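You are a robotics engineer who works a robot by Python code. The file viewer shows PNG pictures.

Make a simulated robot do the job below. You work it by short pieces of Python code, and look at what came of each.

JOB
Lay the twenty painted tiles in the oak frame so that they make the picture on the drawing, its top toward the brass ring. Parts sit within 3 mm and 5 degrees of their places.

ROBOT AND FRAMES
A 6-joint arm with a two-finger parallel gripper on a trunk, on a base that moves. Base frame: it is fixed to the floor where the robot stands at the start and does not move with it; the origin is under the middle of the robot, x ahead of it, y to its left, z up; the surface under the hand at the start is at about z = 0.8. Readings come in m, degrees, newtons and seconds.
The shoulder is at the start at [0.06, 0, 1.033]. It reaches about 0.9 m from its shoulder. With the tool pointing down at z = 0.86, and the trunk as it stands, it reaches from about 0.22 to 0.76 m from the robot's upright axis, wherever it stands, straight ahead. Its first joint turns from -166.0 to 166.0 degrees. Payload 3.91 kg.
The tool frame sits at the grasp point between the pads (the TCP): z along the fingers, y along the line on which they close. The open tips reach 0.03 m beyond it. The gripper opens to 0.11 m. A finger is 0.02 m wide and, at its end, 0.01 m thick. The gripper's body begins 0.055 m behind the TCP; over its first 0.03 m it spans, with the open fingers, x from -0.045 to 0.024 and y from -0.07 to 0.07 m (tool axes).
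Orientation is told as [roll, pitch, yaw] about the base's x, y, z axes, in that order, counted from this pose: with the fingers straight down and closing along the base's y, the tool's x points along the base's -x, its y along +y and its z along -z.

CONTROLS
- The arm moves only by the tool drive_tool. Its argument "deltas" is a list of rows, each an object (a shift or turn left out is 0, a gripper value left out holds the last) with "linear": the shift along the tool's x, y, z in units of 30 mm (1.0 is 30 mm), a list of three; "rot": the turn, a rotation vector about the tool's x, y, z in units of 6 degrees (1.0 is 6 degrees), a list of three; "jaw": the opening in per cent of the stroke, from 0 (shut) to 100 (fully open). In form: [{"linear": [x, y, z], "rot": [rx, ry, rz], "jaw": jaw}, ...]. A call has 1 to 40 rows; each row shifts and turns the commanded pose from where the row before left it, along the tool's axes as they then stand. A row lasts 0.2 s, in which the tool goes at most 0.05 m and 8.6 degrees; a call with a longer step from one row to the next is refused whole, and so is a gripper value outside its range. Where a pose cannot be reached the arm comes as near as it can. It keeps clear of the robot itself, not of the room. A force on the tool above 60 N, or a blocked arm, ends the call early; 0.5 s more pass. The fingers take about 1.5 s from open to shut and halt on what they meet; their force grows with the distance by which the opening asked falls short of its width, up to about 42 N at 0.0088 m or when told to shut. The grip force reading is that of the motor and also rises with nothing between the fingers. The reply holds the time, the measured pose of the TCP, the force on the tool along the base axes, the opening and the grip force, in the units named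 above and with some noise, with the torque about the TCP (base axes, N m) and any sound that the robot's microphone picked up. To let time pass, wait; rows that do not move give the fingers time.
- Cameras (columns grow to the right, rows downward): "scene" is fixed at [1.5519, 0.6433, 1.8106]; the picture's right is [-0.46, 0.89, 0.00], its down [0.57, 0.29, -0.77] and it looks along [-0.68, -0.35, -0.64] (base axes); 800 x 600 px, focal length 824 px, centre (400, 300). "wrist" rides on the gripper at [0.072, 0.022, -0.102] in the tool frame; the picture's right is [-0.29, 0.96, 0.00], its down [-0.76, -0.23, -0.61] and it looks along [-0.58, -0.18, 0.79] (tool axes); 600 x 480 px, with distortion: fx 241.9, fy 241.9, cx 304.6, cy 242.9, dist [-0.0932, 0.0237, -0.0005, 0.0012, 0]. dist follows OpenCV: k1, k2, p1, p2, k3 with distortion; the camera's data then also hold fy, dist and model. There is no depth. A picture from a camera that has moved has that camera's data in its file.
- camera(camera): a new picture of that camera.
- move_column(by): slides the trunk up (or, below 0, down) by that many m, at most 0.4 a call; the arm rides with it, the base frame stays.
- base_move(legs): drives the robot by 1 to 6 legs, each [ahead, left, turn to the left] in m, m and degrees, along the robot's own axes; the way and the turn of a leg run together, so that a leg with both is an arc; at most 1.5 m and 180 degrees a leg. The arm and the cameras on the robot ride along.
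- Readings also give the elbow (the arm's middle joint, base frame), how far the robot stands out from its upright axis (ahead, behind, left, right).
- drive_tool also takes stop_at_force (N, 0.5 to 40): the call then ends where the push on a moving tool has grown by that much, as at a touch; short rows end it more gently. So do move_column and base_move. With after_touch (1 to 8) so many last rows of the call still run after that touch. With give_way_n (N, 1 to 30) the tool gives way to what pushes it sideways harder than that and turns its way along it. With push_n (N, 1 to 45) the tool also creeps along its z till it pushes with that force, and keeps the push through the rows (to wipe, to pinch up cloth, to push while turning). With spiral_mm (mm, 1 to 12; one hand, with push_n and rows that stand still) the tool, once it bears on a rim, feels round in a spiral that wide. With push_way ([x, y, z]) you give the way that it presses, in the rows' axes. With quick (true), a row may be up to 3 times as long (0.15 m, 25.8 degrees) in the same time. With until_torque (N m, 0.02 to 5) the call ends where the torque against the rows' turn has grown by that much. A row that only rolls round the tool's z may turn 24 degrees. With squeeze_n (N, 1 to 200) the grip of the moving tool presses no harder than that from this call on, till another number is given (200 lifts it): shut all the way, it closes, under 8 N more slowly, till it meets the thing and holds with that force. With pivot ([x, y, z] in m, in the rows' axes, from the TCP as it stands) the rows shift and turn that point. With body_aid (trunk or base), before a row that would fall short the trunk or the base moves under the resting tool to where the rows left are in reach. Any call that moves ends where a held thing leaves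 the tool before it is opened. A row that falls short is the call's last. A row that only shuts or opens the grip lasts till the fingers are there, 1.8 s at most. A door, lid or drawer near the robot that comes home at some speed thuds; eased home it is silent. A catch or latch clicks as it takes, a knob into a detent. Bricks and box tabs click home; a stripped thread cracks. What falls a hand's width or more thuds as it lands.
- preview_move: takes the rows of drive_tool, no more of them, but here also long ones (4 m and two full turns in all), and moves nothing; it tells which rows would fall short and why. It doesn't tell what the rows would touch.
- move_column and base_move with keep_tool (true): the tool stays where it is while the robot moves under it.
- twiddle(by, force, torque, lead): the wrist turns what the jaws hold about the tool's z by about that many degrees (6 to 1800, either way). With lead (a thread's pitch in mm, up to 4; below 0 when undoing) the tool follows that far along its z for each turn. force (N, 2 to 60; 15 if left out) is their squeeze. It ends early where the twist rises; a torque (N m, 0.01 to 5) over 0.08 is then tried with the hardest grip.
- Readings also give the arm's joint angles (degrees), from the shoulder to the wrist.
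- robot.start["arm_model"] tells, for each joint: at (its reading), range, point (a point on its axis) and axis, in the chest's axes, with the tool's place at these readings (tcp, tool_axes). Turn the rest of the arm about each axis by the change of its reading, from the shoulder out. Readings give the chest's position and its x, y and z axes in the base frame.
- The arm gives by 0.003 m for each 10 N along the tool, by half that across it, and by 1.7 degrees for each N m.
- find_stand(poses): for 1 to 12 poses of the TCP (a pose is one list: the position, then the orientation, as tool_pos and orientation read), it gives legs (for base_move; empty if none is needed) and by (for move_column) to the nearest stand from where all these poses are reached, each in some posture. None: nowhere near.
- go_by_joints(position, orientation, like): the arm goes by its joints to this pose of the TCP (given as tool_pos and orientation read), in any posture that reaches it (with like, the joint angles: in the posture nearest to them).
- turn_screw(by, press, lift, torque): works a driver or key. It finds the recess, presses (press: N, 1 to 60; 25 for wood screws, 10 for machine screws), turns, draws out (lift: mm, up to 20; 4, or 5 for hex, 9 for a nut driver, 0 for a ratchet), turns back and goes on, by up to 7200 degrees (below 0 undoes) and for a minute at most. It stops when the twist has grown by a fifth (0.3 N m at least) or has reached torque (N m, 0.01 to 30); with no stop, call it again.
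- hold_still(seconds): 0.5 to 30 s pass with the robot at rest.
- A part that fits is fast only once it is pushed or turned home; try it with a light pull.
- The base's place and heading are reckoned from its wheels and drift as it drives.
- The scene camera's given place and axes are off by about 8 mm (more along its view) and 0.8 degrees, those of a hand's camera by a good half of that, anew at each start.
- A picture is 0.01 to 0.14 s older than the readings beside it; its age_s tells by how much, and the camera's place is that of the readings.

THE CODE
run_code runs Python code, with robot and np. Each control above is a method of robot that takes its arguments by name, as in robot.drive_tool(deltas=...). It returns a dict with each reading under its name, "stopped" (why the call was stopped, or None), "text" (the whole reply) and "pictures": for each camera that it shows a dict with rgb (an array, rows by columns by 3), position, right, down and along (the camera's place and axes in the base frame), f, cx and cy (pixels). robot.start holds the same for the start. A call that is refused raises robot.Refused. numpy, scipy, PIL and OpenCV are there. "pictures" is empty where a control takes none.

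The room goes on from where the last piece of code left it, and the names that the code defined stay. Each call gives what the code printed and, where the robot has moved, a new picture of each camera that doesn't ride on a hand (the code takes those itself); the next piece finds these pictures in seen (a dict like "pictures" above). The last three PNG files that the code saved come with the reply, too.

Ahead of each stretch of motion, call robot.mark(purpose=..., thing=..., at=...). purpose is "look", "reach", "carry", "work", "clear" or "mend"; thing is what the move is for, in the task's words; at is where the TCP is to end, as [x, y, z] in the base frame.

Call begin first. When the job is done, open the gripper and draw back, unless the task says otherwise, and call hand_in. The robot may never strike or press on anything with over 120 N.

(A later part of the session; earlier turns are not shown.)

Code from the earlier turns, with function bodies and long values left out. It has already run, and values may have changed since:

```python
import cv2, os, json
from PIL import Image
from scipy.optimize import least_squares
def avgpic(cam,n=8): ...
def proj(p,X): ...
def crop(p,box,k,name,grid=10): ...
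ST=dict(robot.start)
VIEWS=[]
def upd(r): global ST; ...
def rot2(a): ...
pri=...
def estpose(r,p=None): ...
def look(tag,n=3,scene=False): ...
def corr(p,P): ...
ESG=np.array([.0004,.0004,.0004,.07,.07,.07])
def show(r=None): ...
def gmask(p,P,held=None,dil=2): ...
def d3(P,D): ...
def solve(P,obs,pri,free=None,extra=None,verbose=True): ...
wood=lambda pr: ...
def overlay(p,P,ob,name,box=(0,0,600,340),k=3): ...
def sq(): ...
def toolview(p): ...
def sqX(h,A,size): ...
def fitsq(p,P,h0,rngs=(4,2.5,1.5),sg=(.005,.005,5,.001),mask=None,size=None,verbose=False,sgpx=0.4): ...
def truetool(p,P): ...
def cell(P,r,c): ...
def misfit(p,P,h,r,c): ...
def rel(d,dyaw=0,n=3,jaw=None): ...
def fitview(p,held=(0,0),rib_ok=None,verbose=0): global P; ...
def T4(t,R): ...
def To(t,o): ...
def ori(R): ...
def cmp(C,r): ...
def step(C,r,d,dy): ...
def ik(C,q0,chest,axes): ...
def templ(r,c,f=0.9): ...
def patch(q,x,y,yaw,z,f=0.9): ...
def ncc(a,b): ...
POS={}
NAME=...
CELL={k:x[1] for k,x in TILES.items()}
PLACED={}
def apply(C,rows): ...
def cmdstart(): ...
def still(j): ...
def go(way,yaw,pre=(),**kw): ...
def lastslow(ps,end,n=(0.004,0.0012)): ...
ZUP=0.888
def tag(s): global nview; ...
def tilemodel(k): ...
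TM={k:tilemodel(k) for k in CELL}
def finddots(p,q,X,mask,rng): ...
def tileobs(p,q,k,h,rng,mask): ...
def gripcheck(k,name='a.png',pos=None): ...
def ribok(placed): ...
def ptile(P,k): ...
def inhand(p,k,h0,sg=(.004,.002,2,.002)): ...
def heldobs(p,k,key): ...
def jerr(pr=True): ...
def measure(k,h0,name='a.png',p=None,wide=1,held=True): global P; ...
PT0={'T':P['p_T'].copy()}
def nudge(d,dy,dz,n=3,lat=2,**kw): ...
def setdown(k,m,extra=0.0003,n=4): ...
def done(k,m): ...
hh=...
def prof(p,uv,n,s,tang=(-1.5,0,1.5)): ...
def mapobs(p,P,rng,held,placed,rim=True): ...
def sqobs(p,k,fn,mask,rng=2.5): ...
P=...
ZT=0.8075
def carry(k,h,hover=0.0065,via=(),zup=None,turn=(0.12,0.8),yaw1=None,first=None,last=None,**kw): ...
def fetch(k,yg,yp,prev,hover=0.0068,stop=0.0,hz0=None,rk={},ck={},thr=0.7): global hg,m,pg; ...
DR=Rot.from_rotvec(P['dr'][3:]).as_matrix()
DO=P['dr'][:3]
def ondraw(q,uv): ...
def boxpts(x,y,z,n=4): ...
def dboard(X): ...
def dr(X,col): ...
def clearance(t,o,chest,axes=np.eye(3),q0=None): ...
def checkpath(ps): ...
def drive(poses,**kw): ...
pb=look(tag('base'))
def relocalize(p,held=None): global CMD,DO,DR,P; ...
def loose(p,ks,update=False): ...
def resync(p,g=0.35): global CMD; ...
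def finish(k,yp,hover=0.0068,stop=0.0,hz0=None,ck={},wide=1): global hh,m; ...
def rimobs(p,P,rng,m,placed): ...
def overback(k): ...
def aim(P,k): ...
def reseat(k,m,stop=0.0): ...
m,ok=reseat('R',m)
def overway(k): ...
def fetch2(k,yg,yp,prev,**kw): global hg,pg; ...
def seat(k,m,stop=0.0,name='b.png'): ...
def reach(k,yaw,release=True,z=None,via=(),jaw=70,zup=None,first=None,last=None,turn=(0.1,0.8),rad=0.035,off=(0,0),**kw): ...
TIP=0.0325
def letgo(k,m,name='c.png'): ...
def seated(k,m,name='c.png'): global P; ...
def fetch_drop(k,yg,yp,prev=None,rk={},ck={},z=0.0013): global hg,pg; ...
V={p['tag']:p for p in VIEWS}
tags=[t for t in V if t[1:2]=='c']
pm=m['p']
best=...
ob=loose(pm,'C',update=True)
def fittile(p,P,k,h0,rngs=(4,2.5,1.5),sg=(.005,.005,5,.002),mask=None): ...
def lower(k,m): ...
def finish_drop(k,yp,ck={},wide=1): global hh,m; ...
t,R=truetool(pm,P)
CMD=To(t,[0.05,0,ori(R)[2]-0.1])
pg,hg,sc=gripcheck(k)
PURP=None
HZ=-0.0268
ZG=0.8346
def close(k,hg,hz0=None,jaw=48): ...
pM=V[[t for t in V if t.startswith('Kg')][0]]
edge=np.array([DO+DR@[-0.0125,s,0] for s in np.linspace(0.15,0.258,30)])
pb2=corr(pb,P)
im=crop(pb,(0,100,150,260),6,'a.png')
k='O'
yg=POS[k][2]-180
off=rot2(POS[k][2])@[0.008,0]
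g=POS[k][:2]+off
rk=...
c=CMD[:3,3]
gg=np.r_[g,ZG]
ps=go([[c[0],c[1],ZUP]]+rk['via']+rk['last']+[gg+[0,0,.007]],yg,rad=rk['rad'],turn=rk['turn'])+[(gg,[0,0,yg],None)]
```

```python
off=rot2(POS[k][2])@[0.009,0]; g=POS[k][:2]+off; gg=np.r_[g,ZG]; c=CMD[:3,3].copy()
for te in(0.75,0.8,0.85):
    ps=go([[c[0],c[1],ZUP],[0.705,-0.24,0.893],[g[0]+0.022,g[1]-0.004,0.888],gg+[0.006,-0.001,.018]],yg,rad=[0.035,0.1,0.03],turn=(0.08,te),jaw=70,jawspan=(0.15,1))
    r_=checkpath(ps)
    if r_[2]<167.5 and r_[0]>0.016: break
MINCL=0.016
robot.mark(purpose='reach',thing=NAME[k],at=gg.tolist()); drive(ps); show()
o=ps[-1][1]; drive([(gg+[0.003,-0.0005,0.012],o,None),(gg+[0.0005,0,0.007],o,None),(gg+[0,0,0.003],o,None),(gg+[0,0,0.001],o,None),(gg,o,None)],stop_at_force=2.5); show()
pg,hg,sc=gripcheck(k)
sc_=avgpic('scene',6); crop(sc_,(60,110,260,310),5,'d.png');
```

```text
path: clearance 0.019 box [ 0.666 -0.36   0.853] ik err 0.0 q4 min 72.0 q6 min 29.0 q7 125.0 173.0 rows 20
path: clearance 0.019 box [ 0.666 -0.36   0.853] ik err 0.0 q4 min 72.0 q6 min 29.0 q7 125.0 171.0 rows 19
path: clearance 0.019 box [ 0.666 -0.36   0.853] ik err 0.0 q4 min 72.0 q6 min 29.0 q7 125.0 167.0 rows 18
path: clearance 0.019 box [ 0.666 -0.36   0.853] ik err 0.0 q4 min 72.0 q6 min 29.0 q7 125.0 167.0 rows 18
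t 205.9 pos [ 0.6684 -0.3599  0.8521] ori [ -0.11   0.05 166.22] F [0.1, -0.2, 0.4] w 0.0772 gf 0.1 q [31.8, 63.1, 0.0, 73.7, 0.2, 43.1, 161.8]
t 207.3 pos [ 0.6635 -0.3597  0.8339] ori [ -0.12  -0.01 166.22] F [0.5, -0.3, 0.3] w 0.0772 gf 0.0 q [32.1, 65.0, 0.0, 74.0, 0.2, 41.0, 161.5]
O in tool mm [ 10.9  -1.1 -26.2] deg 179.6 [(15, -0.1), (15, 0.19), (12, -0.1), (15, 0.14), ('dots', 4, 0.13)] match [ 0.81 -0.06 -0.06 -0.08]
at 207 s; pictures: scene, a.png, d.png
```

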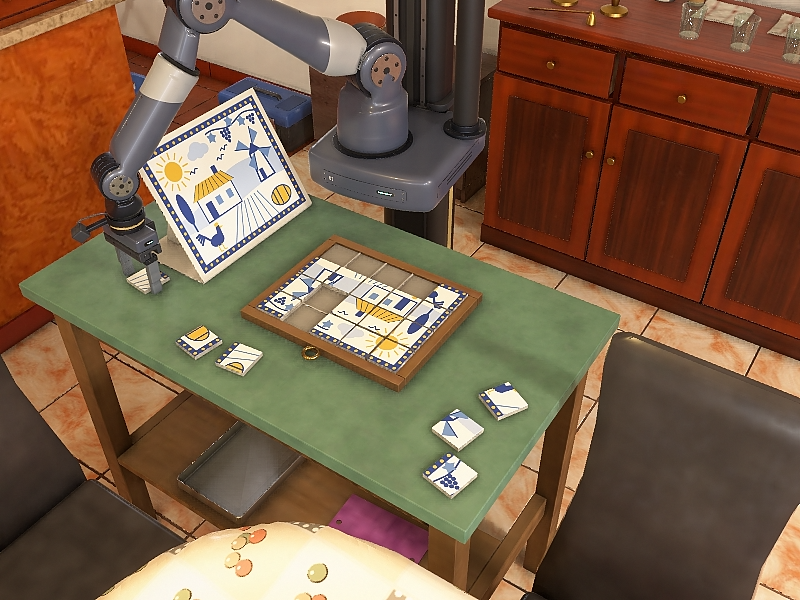

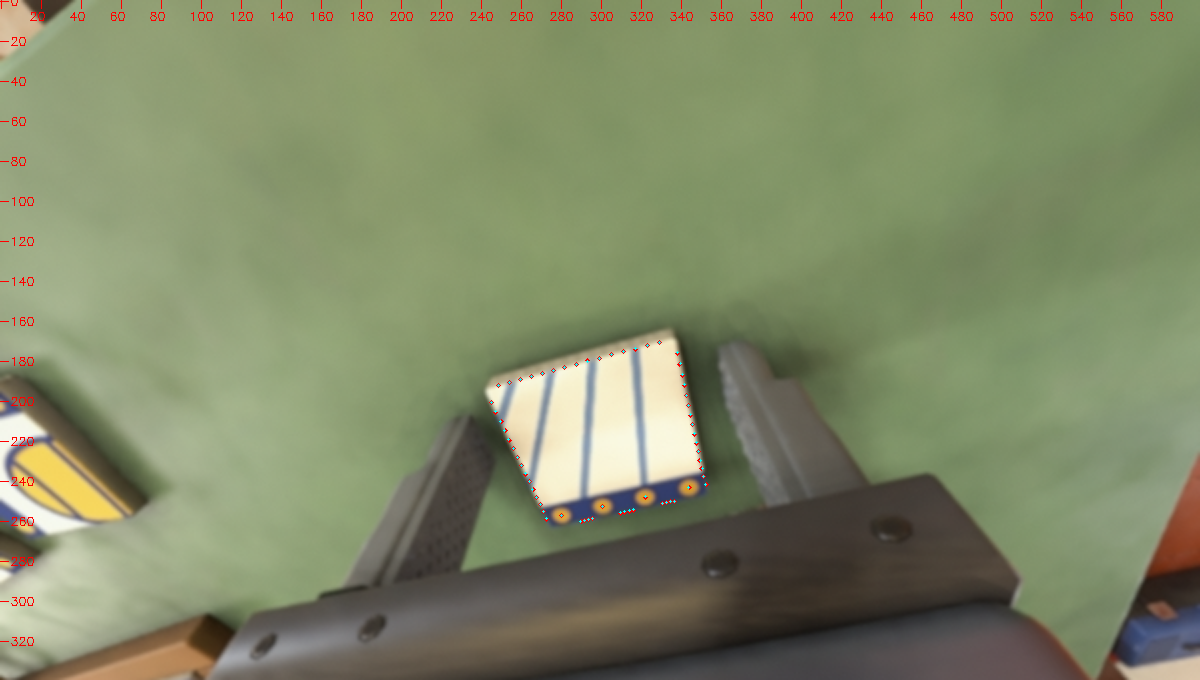

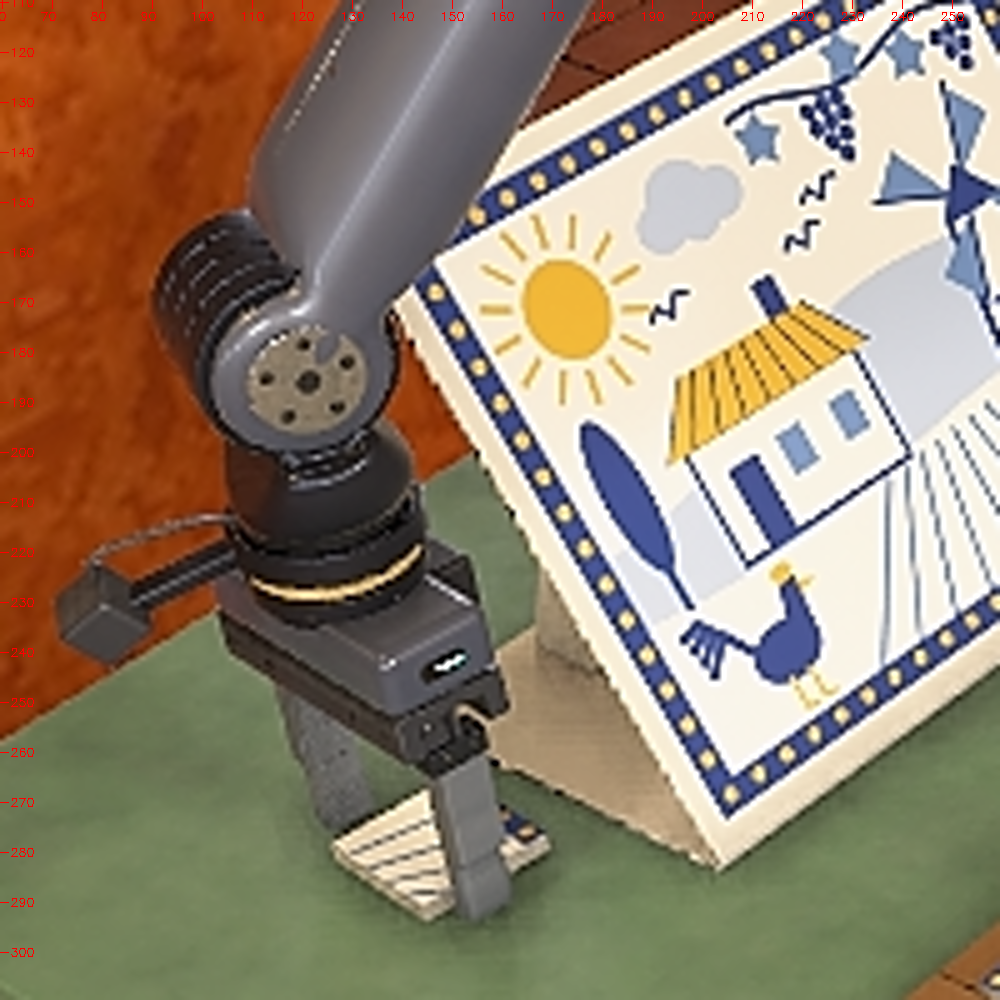

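```python
c=CMD[:3,3]+np.r_[rot2(POS[k][2])@[-0.0022,0],-0.0005]; o=ori(CMD[:3,:3])
drive([(c,o,None),(c,o,46)])
p=look(tag('Oc')); hh,info,_=inhand(p,k,[0.0087,0,180,-0.026],sg=(.004,.0003,.3,.002)); print((hh[[0,1,3]]*1000).round(2),hh[2],info,ST['width'],ST['gripper_force'])
assert 0.054<ST['width']<0.0595 and hh[3]>-0.0275
end=[0.675,-0.19,0.893]
robot.mark(purpose='carry',thing=NAME[k],at=[0.461,0.067,0.849])
MINCL=0.012
ps=go([c+[0.006,-0.001,0.018],[c[0]+0.026,c[1]-0.003,0.885],[0.695,-0.26,0.893],end],-178,rad=[0.012,0.03,0.05],turn=(0.3,1.0),v=0.035)
drive(ps); show()
p=look(tag('Om')); h2,info,_=inhand(p,k,list(hh)+[0,0],sg=(.004,.0003,.3,.002,3,3)); print(h2.round(4),info); crop(p,(0,0,600,340),2,'a.png',20);
```

```text
[  8.52   0.04 -25.15] 179.64467134202357 [(15, -0.0), (6, 0.19), (12, 0.02), (1, 0.33), ('dots', 4, 0.07)] 0.057 28.0
path: clearance 0.014 box [ 0.66  -0.359  0.84 ] ik err 0.0 q4 min 72.0 q6 min 39.0 q7 162.0 165.0 rows 10
t 210.7 pos [ 0.6771 -0.1893  0.8921] ori [   0.16   -0.03 -177.98] F [0.8, 0.0, -0.5] w 0.057 gf 27.9 q [12.8, 52.7, 0.0, 87.9, -0.2, 39.3, 165.3]
[  0.0088  -0.0001 179.6843  -0.0254  -0.4899   0.364 ] [(4, 0.05), (6, 0.06), (12, 0.09), (1, 0.28), ('dots', 4, 0.11)]
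at 211 s; pictures: scene, a.png
```

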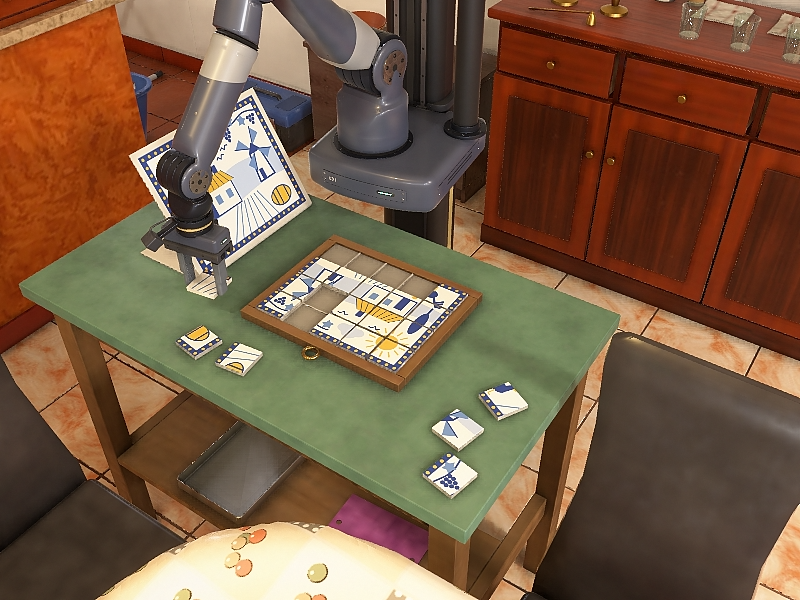

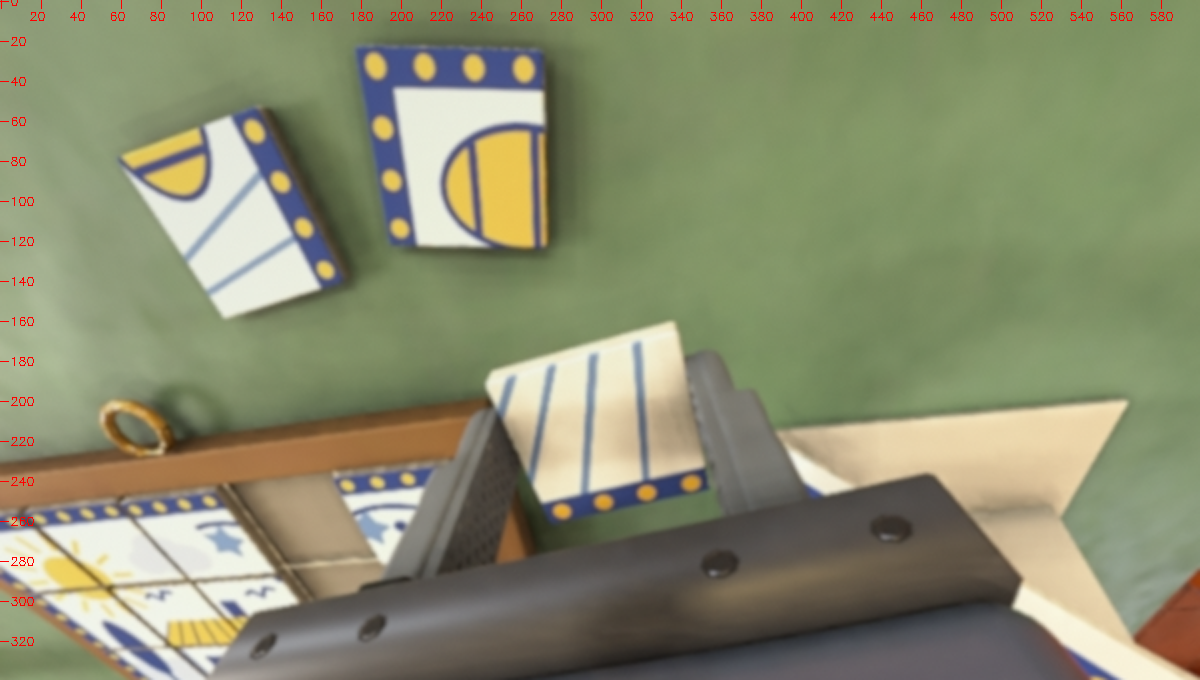

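```python
loose(p,'IJ',update=True); print(ST['robot x, y, heading'],ST['chest position'])
r=upd(robot.base_move(legs=[[-0.032,0.247,0]])); show(); print(r['robot x, y, heading'],r['chest position'],r['chest axes'])
pb=look(tag('base')); mo=relocalize(pb,(-hh[0],0)); overlay(pb,P,mo,'a.png')
h2,info,_=inhand(pb,k,list(hh)+[0,0],sg=(.004,.0003,.3,.002,3,3)); print(h2.round(4),info)
```

```text
I [ 0.2 -1.4  0. ] [(14, 0.36), (15, -0.06), (12, 0.52), (15, -0.06), ('dots', 4, 0.11)]
J [ 0.8 -1.9  0.2] [(14, 0.14), (15, -0.02), (12, -0.06), (12, -0.12), ('dots', 6, 0.26)]
[0.1669, -0.087, -0.0] [0.1674, -0.0859, 1.1317]
t 212.6 pos [0.6417 0.0534 0.8927] ori [   0.15    0.03 -178.25] F [0.1, 1.0, -0.3] w 0.057 gf 27.9 q [12.9, 52.6, 0.0, 88.0, -0.2, 39.3, 165.3]
[0.1337, 0.1605, -0.1] [0.1326, 0.1589, 1.1318] [[1.0, -0.0041, -0.0011], [0.0041, 1.0, 0.0004], [0.0011, -0.0004, 1.0]]
rms 0.66 med 0.28 262
fr [ 0.5414  0.0536 -7.2948] +- [0.0001 0.0001 0.0305]
e_base70 [ 0.      0.     -0.0003  0.0489  0.146   0.    ] +- [0.     0.     0.0001 0.0444 0.1174 0.001 ]
shift [-0.0026 -0.0029 -0.1767]
[  0.0088  -0.0001 179.7375  -0.0251  -0.8073   0.195 ] [(4, 0.01), (6, 0.09), (12, 0.11), (1, 0.3), ('dots', 4, 0.12)]
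at 213 s; pictures: scene, a.png
```

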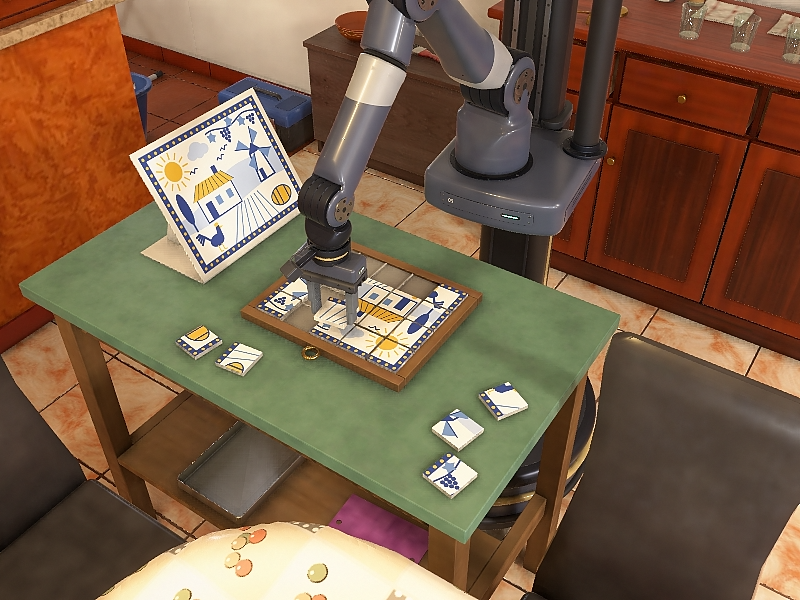

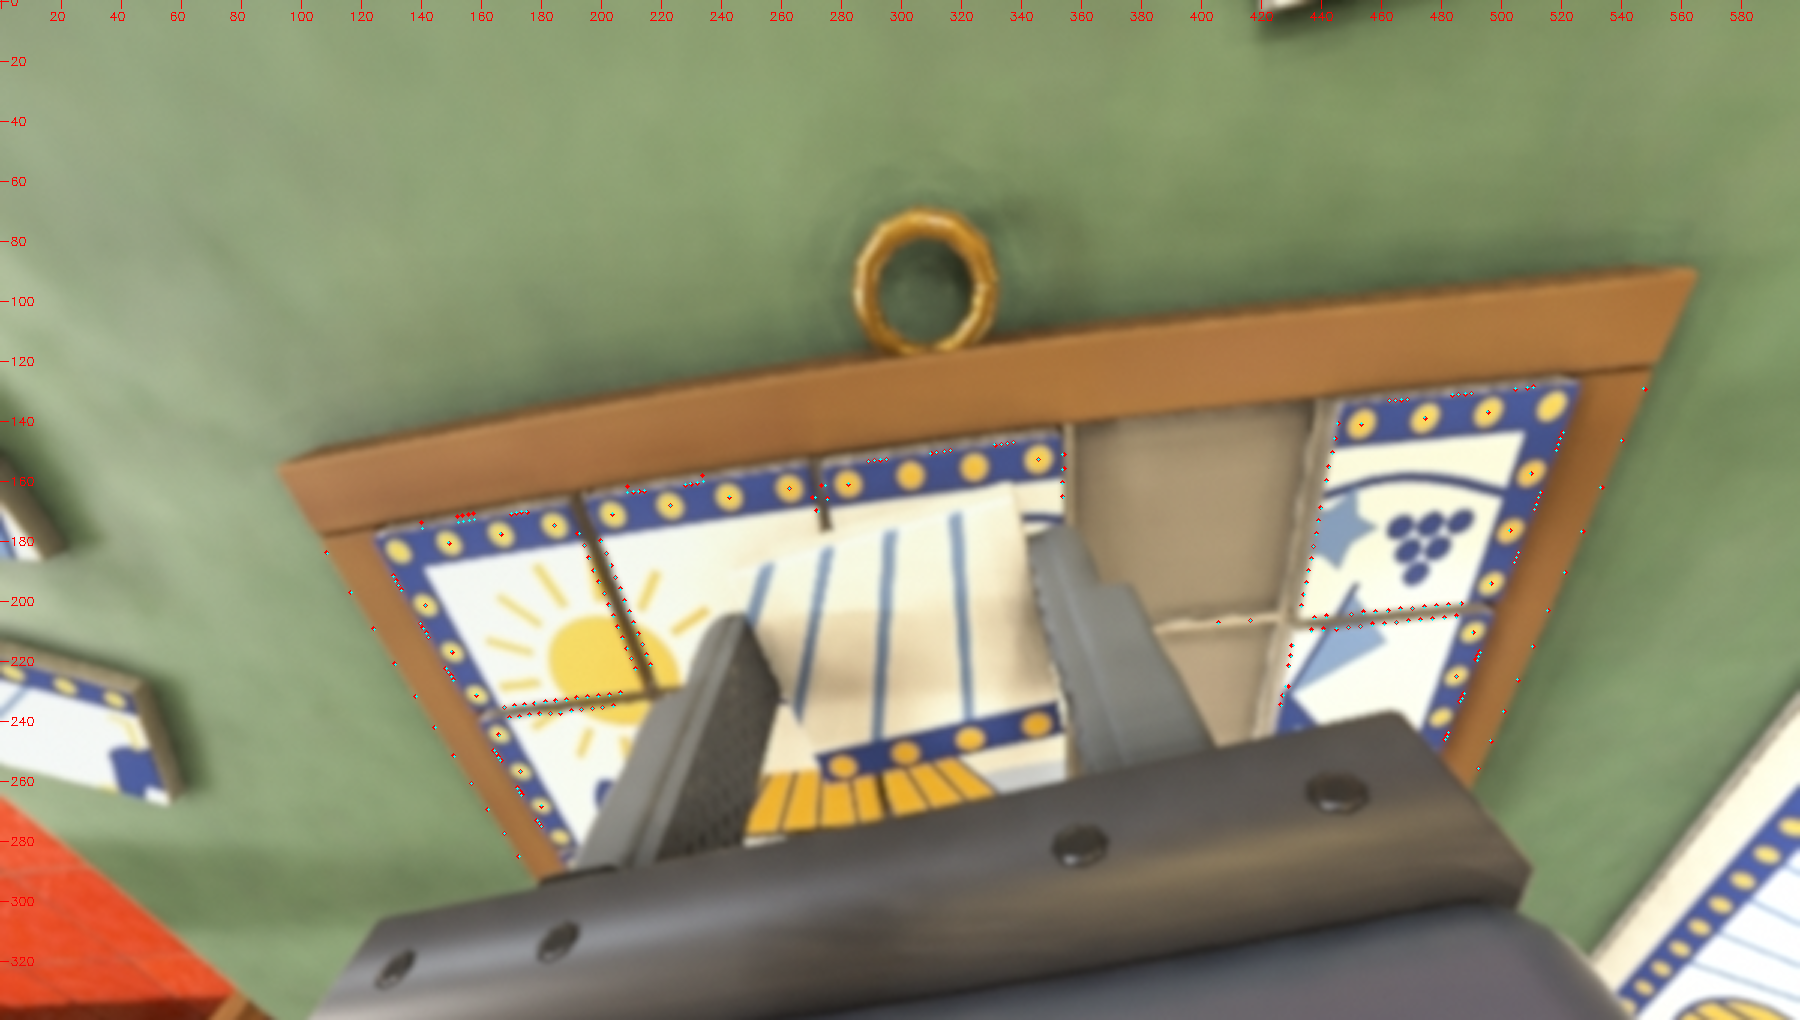

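```python
t,R=estpose(ST); CMD=To(t+[-0.0005,0,0],[0.07,0.0,ori(R)[2]]); MINCL=0.018
def seat(k,m,name='b.png'):
    stop=max(0,0.0275+hh[3]+0.0001)
    if np.linalg.norm(m['d'])>0.0007 or abs(m['dy'])>0.6:
        nudge(m['d']*0.7,m['dy'],min(0,0.0054-m['over']),n=2,lat=1); m=measure(k,hh,None)
        if np.linalg.norm(m['d'])>0.0013: print('still off'); return m,False
    nudge(m['d']*0.6,m['dy'] if abs(m['dy'])>0.35 else 0,stop-m['over'],n=3,lat=1,stop_at_force=3.5); show()
    m=measure(k,hh,name); return m,m['over']<max(stop+0.0008,0.0025) and np.linalg.norm(m['dc'])<0.0012
def finish(k,yp,hover=0.0072,stop=0.0,hz0=None,ck={},wide=1):
    global m,hh
    hh=close(k,hg,hz0); carry(k,hh,hover=hover,yaw1=yp,**ck)
    if ST['stopped']: return False
    m=measure(k,hh,'b.png',wide=wide); resync(m['p'])
    if np.linalg.norm(m['d'])>0.004: print('CHECK'); return False
    m,ok=seat(k,m)
    if ok: done(k,m)
    print('seated' if ok else 'NOT SEATED'); return ok
carry(k,hh,hover=0.0085,yaw1=-187,first=[],turn=(0.25,0.8),v=0.035)
m=measure(k,hh,'a.png',wide=2); resync(m['p'])
if np.linalg.norm(m['d'])<0.004:
    m,ok=seat(k,m); print(ok)
```

```text
path: clearance 0.245 fingers [0.458 0.064 0.856] ik err 0.0 q4 min 90.0 q6 min 10.0 q7 164.0 169.0 rows 13
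t 215.5 pos [0.4614 0.0646 0.8555] ori [ -0.03   0.05 172.72] F [0.6, 0.5, -1.0] w 0.057 gf 27.7 q [19.3, 48.3, 0.0, 121.2, 0.4, 10.4, 167.4]
O held [  8.47   0.03 -25.21] 179.67 [(15, -0.01), (7, 0.11), (12, 0.13), (1, 0.41), ('dots', 4, 0.13)]
  to centre mm [-0.89 -0.71] deg 0.46 over seat mm 7.83 e [-2.1   0.08  0.06] true-cmd [ 0.9   0.63 -0.6 ] n 411 ['T', 'F', 'H', 'S', 'K', 'B', 'Q', 'P', 'C']
O held [  8.53  -0.   -25.3 ] 179.71 [(15, 0.04), (7, 0.1), (12, 0.19), (1, 0.42), ('dots', 4, 0.14)]
  to centre mm [-0.24 -0.26] deg -0.13 over seat mm 6.09 e [-1.74 -0.37  0.21] true-cmd [0.76 0.5  0.37] n 406 ['T', 'F', 'H', 'S', 'K', 'B', 'Q', 'P', 'C']
t 217.2 pos [0.4595 0.0648 0.8502] ori [ -0.03  -0.05 173.28] F [0.3, -0.4, -0.3] w 0.057 gf 28.5 q [19.4, 49.4, 0.0, 121.2, 0.3, 9.4, 166.8]
O held [  8.55   0.01 -25.32] 179.66 [(15, -0.01), (7, 0.08), (12, 0.19), (1, 0.47), ('dots', 4, 0.13)]
  to centre mm [ 0.45 -0.5 ] deg -0.04 over seat mm 2.45 e [-1.58 -0.09  0.1 ] true-cmd [0.25 0.91 0.41] n 403 ['T', 'F', 'H', 'S', 'K', 'B', 'Q', 'P', 'C']
True
at 217 s; pictures: scene, a.png, b.png
```

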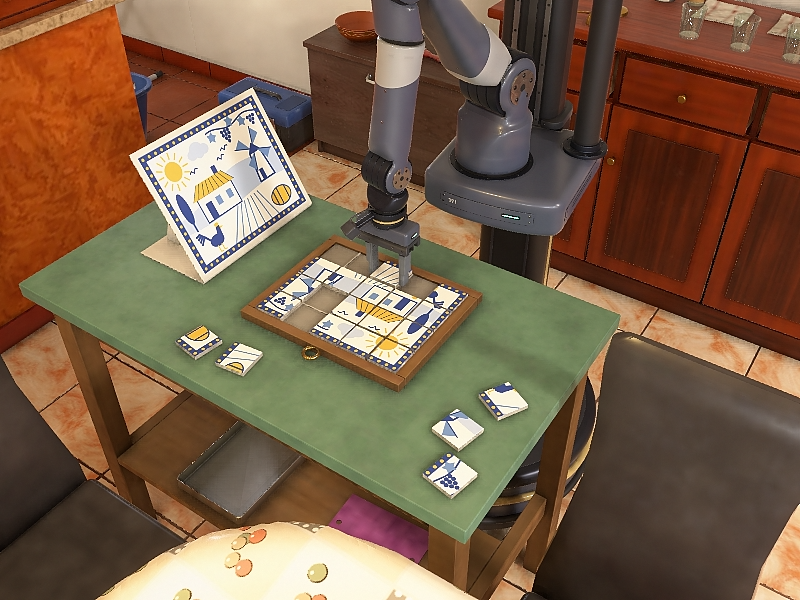

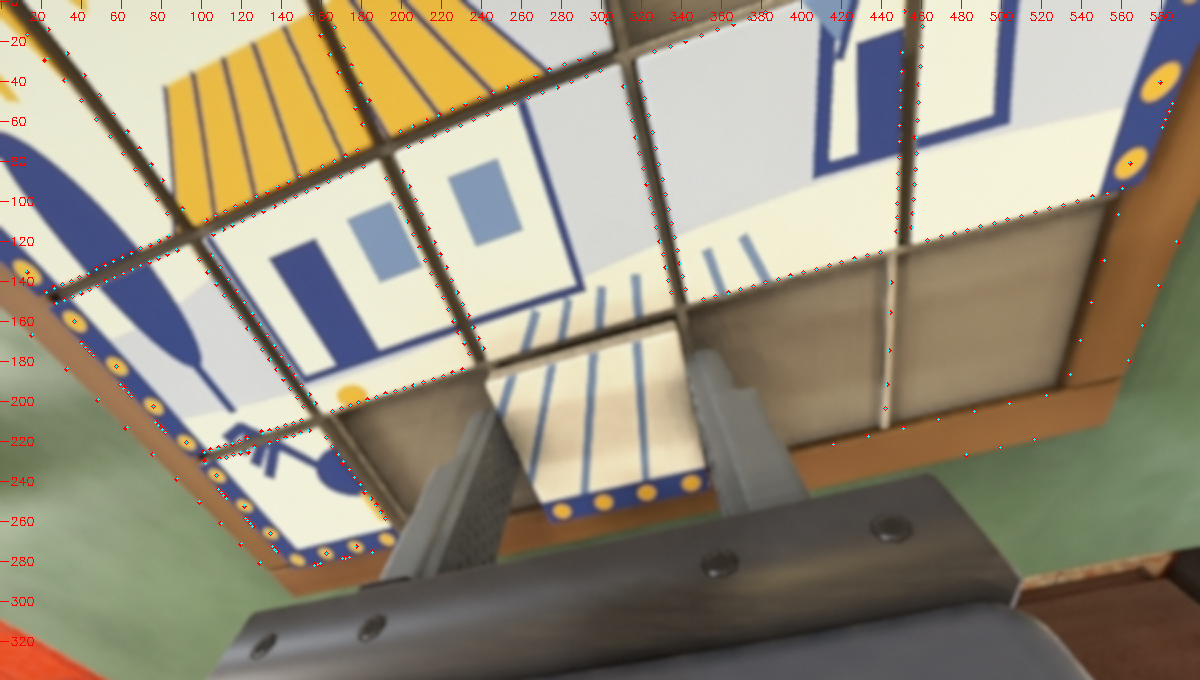

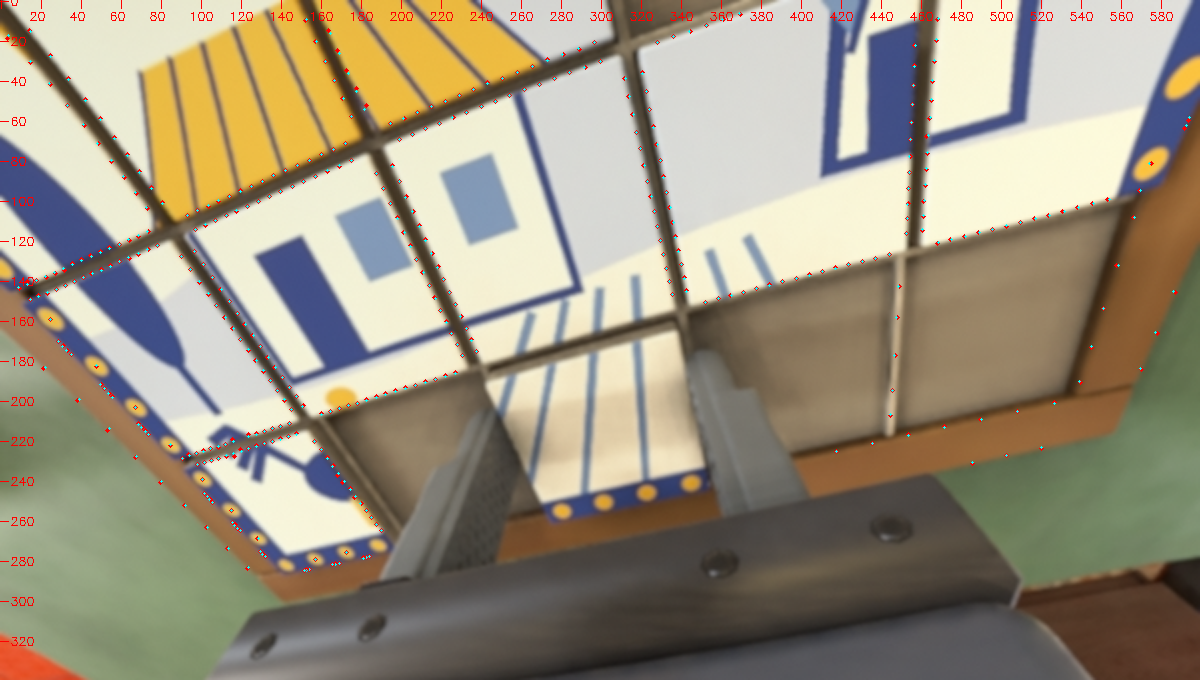

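```python
p=letgo('O',m,name='c.png')
print(POS['J'],POS['I'])
fetch('J',-196.7,-7,None,hover=0.0075,thr=0.65,rk=dict(jaw=68,turn=(0.45,0.85)))
```

```text
t 217.7 pos [0.4598 0.0649 0.8497] ori [ -0.    -0.12 173.21] F [0.3, -0.4, -0.4] w 0.0672 gf 0.1 q [19.4, 49.5, 0.0, 121.1, 0.2, 9.5, 167.0]
O after release: off centre [-0.59  0.59  0.24 -0.25] [(15, 0.01), (14, 0.01), (12, 0.14), (15, 0.09), ('dots', 4, 0.17)]
[  0.75065643  -0.1641238  163.25158937] [ 0.75449862 -0.0755237  88.25671149]
path: clearance 0.12 fingers [ 0.692 -0.118  0.888] ik err 0.0 q4 min 35.0 q6 min 10.0 q7 160.0 167.0 rows 16
path: clearance 0.12 fingers [ 0.692 -0.118  0.888] ik err 0.0 q4 min 35.0 q6 min 10.0 q7 160.0 167.0 rows 16
t 221.3 pos [ 0.752  -0.1623  0.8351] ori [ -0.06  -0.07 163.38] F [0.1, -1.1, -0.5] w 0.0753 gf 0.1 q [29.8, 81.7, 0.0, 34.2, 0.1, 64.1, 166.6]
J in tool mm [  1.1  -1.2 -26.8] deg -0.27 [(12, 0.4), (15, -0.08), (12, -0.05), (12, -0.23), ('dots', 6, 0.17)] match [ 0.61  0.12 -0.1   0.15]
CHECK
at 221 s; pictures: scene, c.png, a.png
```

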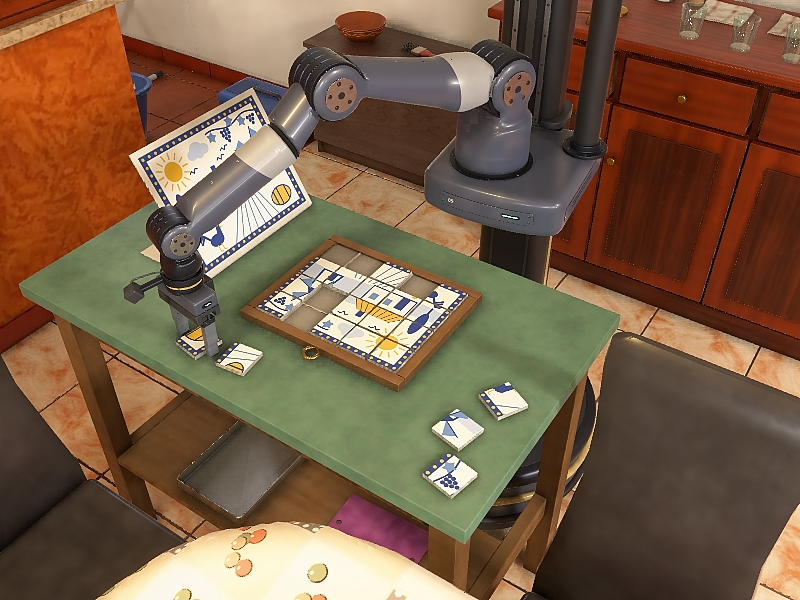

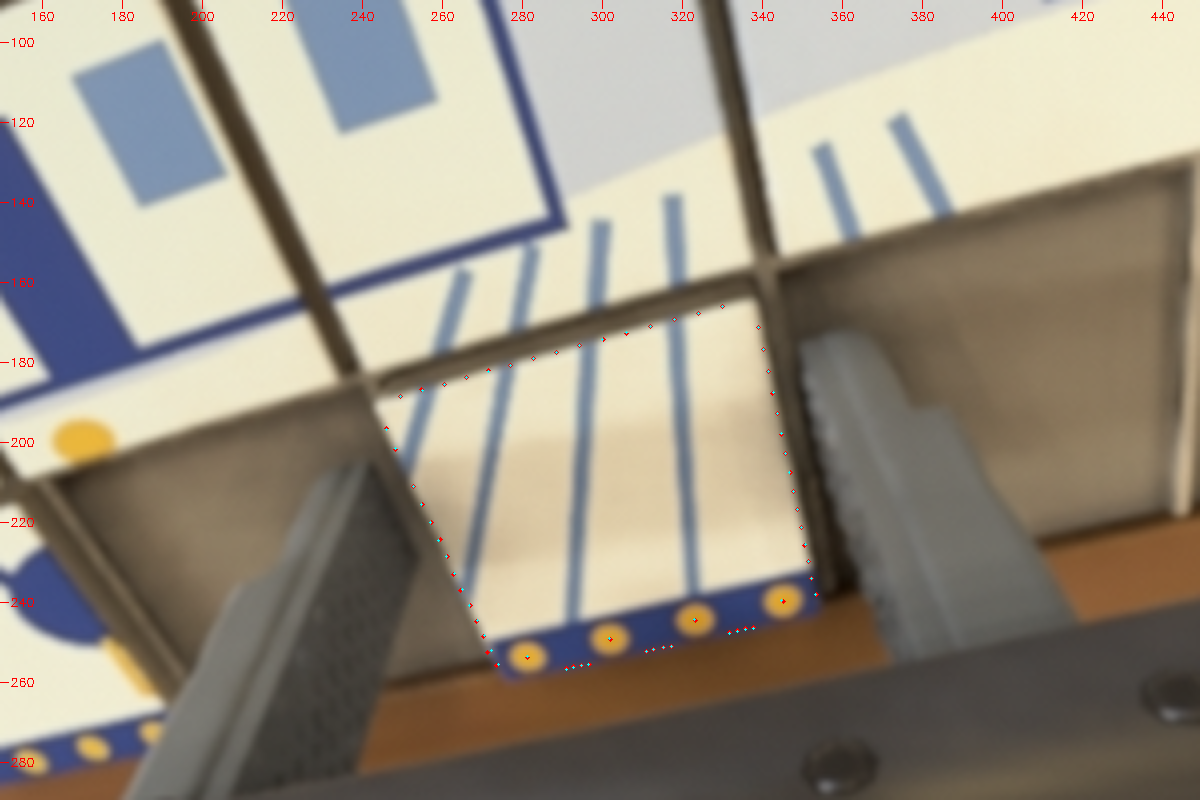

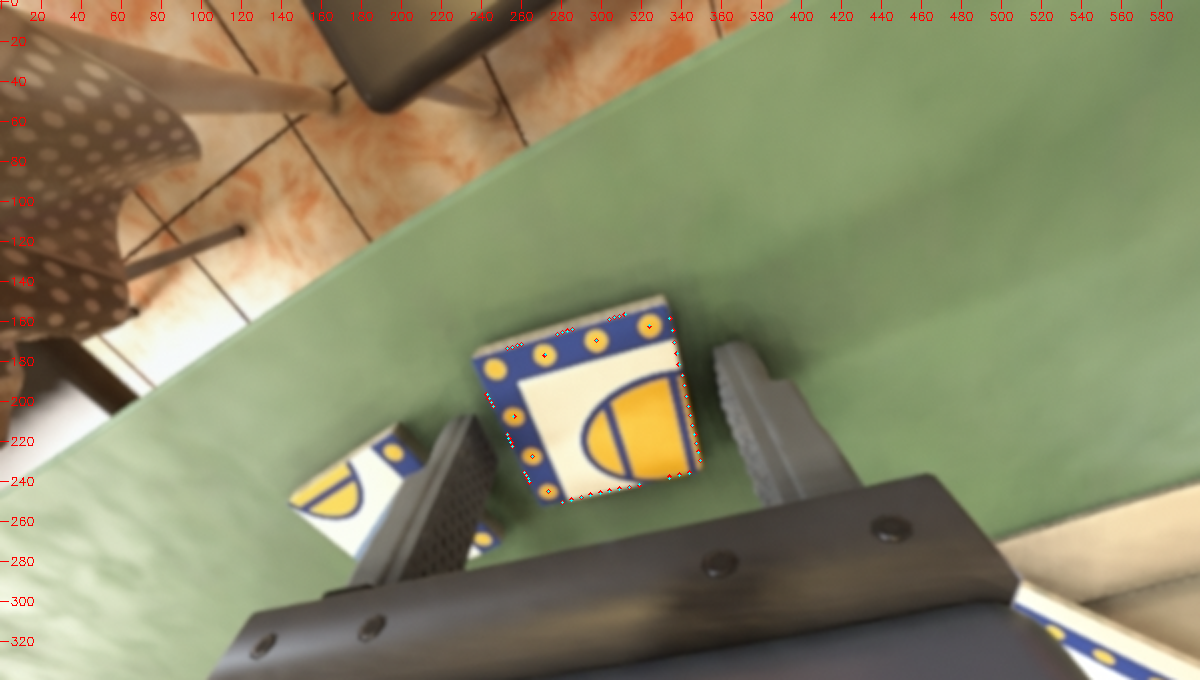

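```python
finish('J',-7,hover=0.0075)
```

```text
J closed [  1.25  -0.09 -27.15] -0.06 w 0.0573 gf 20.6 tcp z 0.8347 [(12, 0.26), (3, 0.07), (12, -0.09), (7, -0.18), ('dots', 4, 0.27)]
path: clearance 0.103 tile [ 0.666 -0.135  0.89 ] ik err 0.0 q4 min 35.0 q6 min 16.0 q7 -35.0 167.0 rows 34
t 229.5 pos [ 0.4331 -0.0561  0.8581] ori [ 0.   -0.09 -7.48] F [-0.3, 0.8, -0.7] w 0.0573 gf 20.5 q [41.8, 49.0, 0.0, 114.4, 0.2, 16.5, -34.7]
J held [  1.2    0.17 -27.03] -0.03 [(12, 0.01), (3, -0.17), (12, -0.13), (7, 0.24), ('dots', 4, 0.26)]
  to centre mm [ 0.89 -0.02] deg 0.24 over seat mm 8.74 e [-0.78 -0.3   0.28] true-cmd [-0.78 -0.03  1.12] n 287 ['T', 'G', 'F', 'S', 'K', 'B', 'Q', 'L', 'C', 'O']
J held [  1.28   0.12 -27.18] -0.1 [(12, -0.22), (3, -0.18), (12, -0.09), (7, 0.31), ('dots', 4, 0.25)]
  to centre mm [-0.23  0.77] deg -0.22 over seat mm 5.08 e [-1.35  0.1   0.09] true-cmd [ 0.02 -0.68  0.56] n 280 ['T', 'G', 'F', 'S', 'B', 'Q', 'L', 'C', 'O']
t 231.1 pos [ 0.4342 -0.0558  0.8495] ori [ 0.03 -0.02 -6.95] F [0.0, 0.2, -0.7] w 0.0573 gf 20.6 q [41.6, 50.6, 0.0, 113.9, 0.1, 15.5, -35.0]
J held [  1.84  -0.   -27.82] -0.07 [(13, 0.28), (3, -0.55), (12, 0.39), (7, -0.02), ('dots', 4, 0.26)]
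  to centre mm [-0.88  0.02] deg -0.19 over seat mm -0.35 e [-0.51 -0.35  0.38] true-cmd [ 0.38 -0.19  0.4 ] n 268 ['T', 'G', 'F', 'S', 'B', 'Q', 'L', 'C', 'O']
seated
at 231 s; pictures: scene, b.png
```

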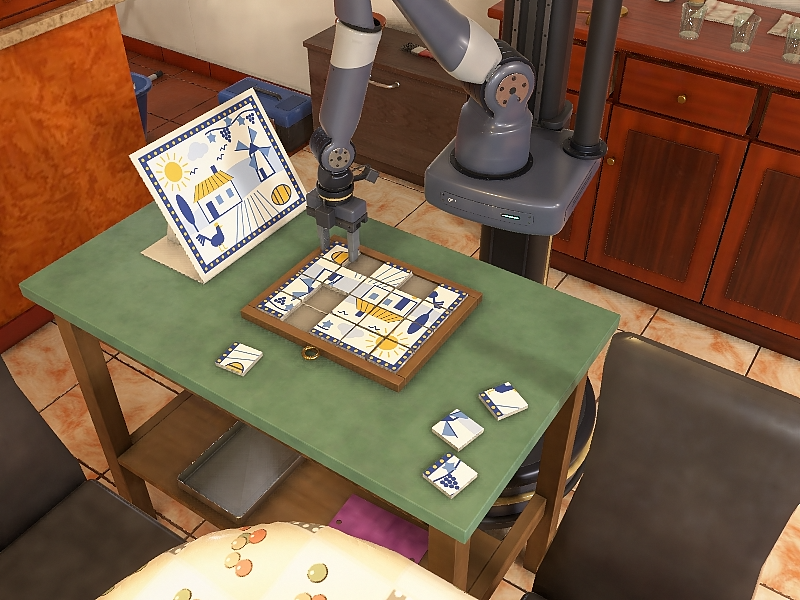

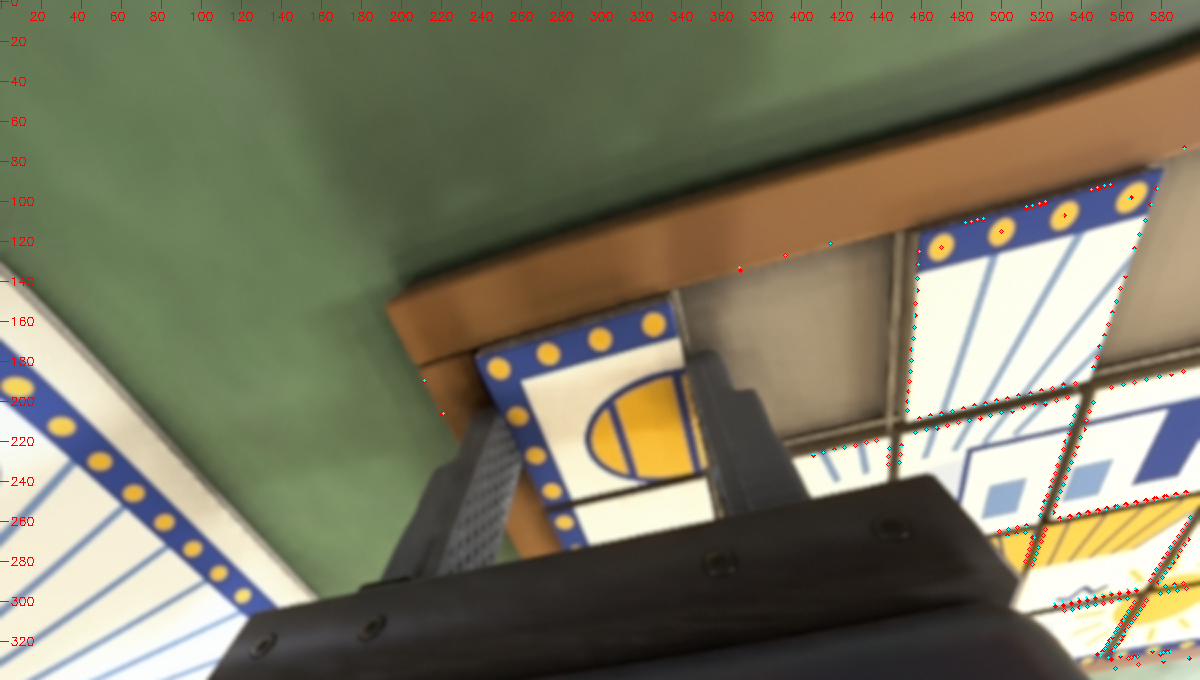

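```python
def measure(k,h0,name='a.png',p=None,wide=1,held=True):
    global P
    p=p or look(tag(k+'l')); key='e_'+p['tag']; P[key]=np.zeros(6); pri[key]=(0,ESG*[2.5*wide,2.5*wide,1.5,1,1,1.5*wide])
    h,info,ob=inhand(p,k,h0,sg=(.003,.0003,.3,.0004))
    h0=np.array(h0)
    if np.abs(h-h0)[[0,1,3]].max()<0.0009: h=0.6*h0+0.4*h
    for rng in((8,5,3,2) if wide>1 else (5,3,2)):
        mo,used=mapobs(p,P,rng,(-h[0],h[1]),[x for x in PLACED if x!=k])
        pr=dict(pri)
        for u in used: pr['p_'+u]=(PT0[u],np.array([.00025,.00025,.25]))
        P=solve(P,mo,pr,free=[key]+(['p_'+u for u in used] if rng==2 else []),verbose=0)
    d,dy,zb=misfit(p,P,h,*CELL[k]); top=zb+0.008
    print(k,'held',(h[[0,1,3]]*1000).round(2),h[2].round(2),info)
    print('  to centre mm',(d*1000).round(2),'deg',round(dy,2),'over seat mm',round((top-P['zs'][0])*1000,2),'e',(P[key][:3]*1000).round(2),'true-cmd',((truetool(p,P)[0]-CMD[:3,3])*1000).round(2),'n',sum(len(o[2]) for o in mo))
    if name: overlay(p,P,mo,name,k=2)
    return dict(p=p,h=h,d=d+aim(P,k)-cell(P,*CELL[k]),dy=dy,over=top-P['zs'][0],dc=d)
def finish_drop(k,yp,ck={},wide=1):
    global m,hh
    hh=close(k,hg,-0.0269); carry(k,hh,hover=0.0090,yaw1=yp,**ck)
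    if ST['stopped']: return False
    m=measure(k,hh,'b.png',wide=wide); resync(m['p'])
    if np.linalg.norm(m['d'])>0.004: print('CHECK'); return False
    m,ok=lower(k,m); print('lined up' if ok else 'NOT LINED UP'); return ok
def fetch_drop(k,yg,yp,prev=None,rk={},ck={},z=0.0):
    global pg,hg
    yg=yg+(POS[k][2]-yg+45)%90-45
    reach(k,yg,release=prev,z=ZG+z,**rk); pg,hg,sc=gripcheck(k)
    if not(sc[0]>0.55 and sc[0]>max(sc[1:])+0.2 and np.abs(hg[:2]).max()<0.007 and abs((hg[2]+45)%90-45)<4): print('CHECK'); return False
    if finish_drop(k,yp,ck=ck): letgo(k,m); return True
p=letgo('J',m,name='c.png')
fetch_drop('I',-1.5,-97)
```

```text
t 231.6 pos [ 0.4338 -0.0555  0.8496] ori [ 0.01 -0.02 -6.95] F [-0.5, 0.5, 1.0] w 0.0673 gf 0.4 q [41.6, 50.6, 0.0, 114.0, 0.0, 15.4, -34.9]
J after release: off centre [ 0.64  0.03  0.13 -0.99] [(13, 0.18), (8, -0.31), (12, 0.29), (12, 0.08), ('dots', 6, 0.24)]
path: clearance 0.124 fingers [ 0.433 -0.056  0.858] ik err 0.0 q4 min 48.0 q6 min 17.0 q7 -35.0 -21.0 rows 15
path: clearance 0.124 fingers [ 0.433 -0.056  0.858] ik err 0.0 q4 min 48.0 q6 min 17.0 q7 -35.0 -21.0 rows 15
t 235.1 pos [ 0.7554 -0.0759  0.8349] ori [-0.15 -0.12 -1.69] F [0.1, 0.9, 0.1] w 0.0772 gf 0.1 q [22.4, 75.6, 0.0, 48.0, -0.1, 56.1, -20.9]
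I in tool mm [ -0.7   1.5 -27.3] deg 89.97 [(15, 0.02), (15, -0.01), (12, 0.25), (14, -0.02), ('dots', 4, 0.36)] match [ 0.61  0.03 -0.04  0.05]
I closed [ -0.01   0.19 -27.16] 89.87 w 0.0571 gf 20.1 tcp z 0.8349 [(4, -0.1), (15, 0.04), (8, 0.09), (15, 0.03), ('dots', 2, 0.22)]
path: clearance 0.167 fingers [ 0.678 -0.056  0.89 ] ik err 0.0 q4 min 48.0 q6 min 12.0 q7 -21.0 68.0 rows 22
t 240.7 pos [0.4421 0.0052 0.8586] ori [  0.1   -0.22 -96.96] F [0.4, 0.2, -1.0] w 0.0571 gf 20.1 q [31.5, 47.8, 0.0, 119.6, -0.5, 12.4, 65.7]
I held [ -0.19   0.22 -27.12] 89.97 [(4, -0.02), (15, -0.07), (8, 0.11), (14, 0.06), ('dots', 2, 0.32)]
  to centre mm [-0.22 -0.15] deg -0.23 over seat mm 9.8 e [-0.11 -0.96  0.5 ] true-cmd [0.04 0.05 0.77] n 289
t 241.5 pos [0.4415 0.0047 0.8534] ori [  0.01  -0.15 -97.03] F [0.1, -1.3, -1.2] w 0.0571 gf 20.2 q [31.6, 48.8, 0.0, 119.4, -0.5, 11.7, 65.7]
I held [ -0.19   0.25 -26.95] 89.93 [(4, 0.22), (15, -0.16), (8, 0.29), (13, -0.42), ('dots', 2, 0.18)]
  to centre mm [0.11 0.34] deg -0.17 over seat mm 4.96 e [ 0.28 -0.83  1.08] true-cmd [-0.09 -0.39 -0.1 ] n 262
lined up
t 242.0 pos [0.4422 0.0057 0.853 ] ori [  0.01  -0.16 -96.96] F [-0.3, -0.3, -0.7] w 0.0672 gf 0.0 q [31.4, 48.9, 0.0, 119.4, -0.6, 11.6, 65.9]
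I after release: off centre [ 0.1   0.33  0.24 -0.45] [(15, 0.05), (15, -0.06), (12, 0.16), (14, -0.02), ('dots', 4, 0.26)]
at 242 s; pictures: scene, a.png, b.png, c.png
```

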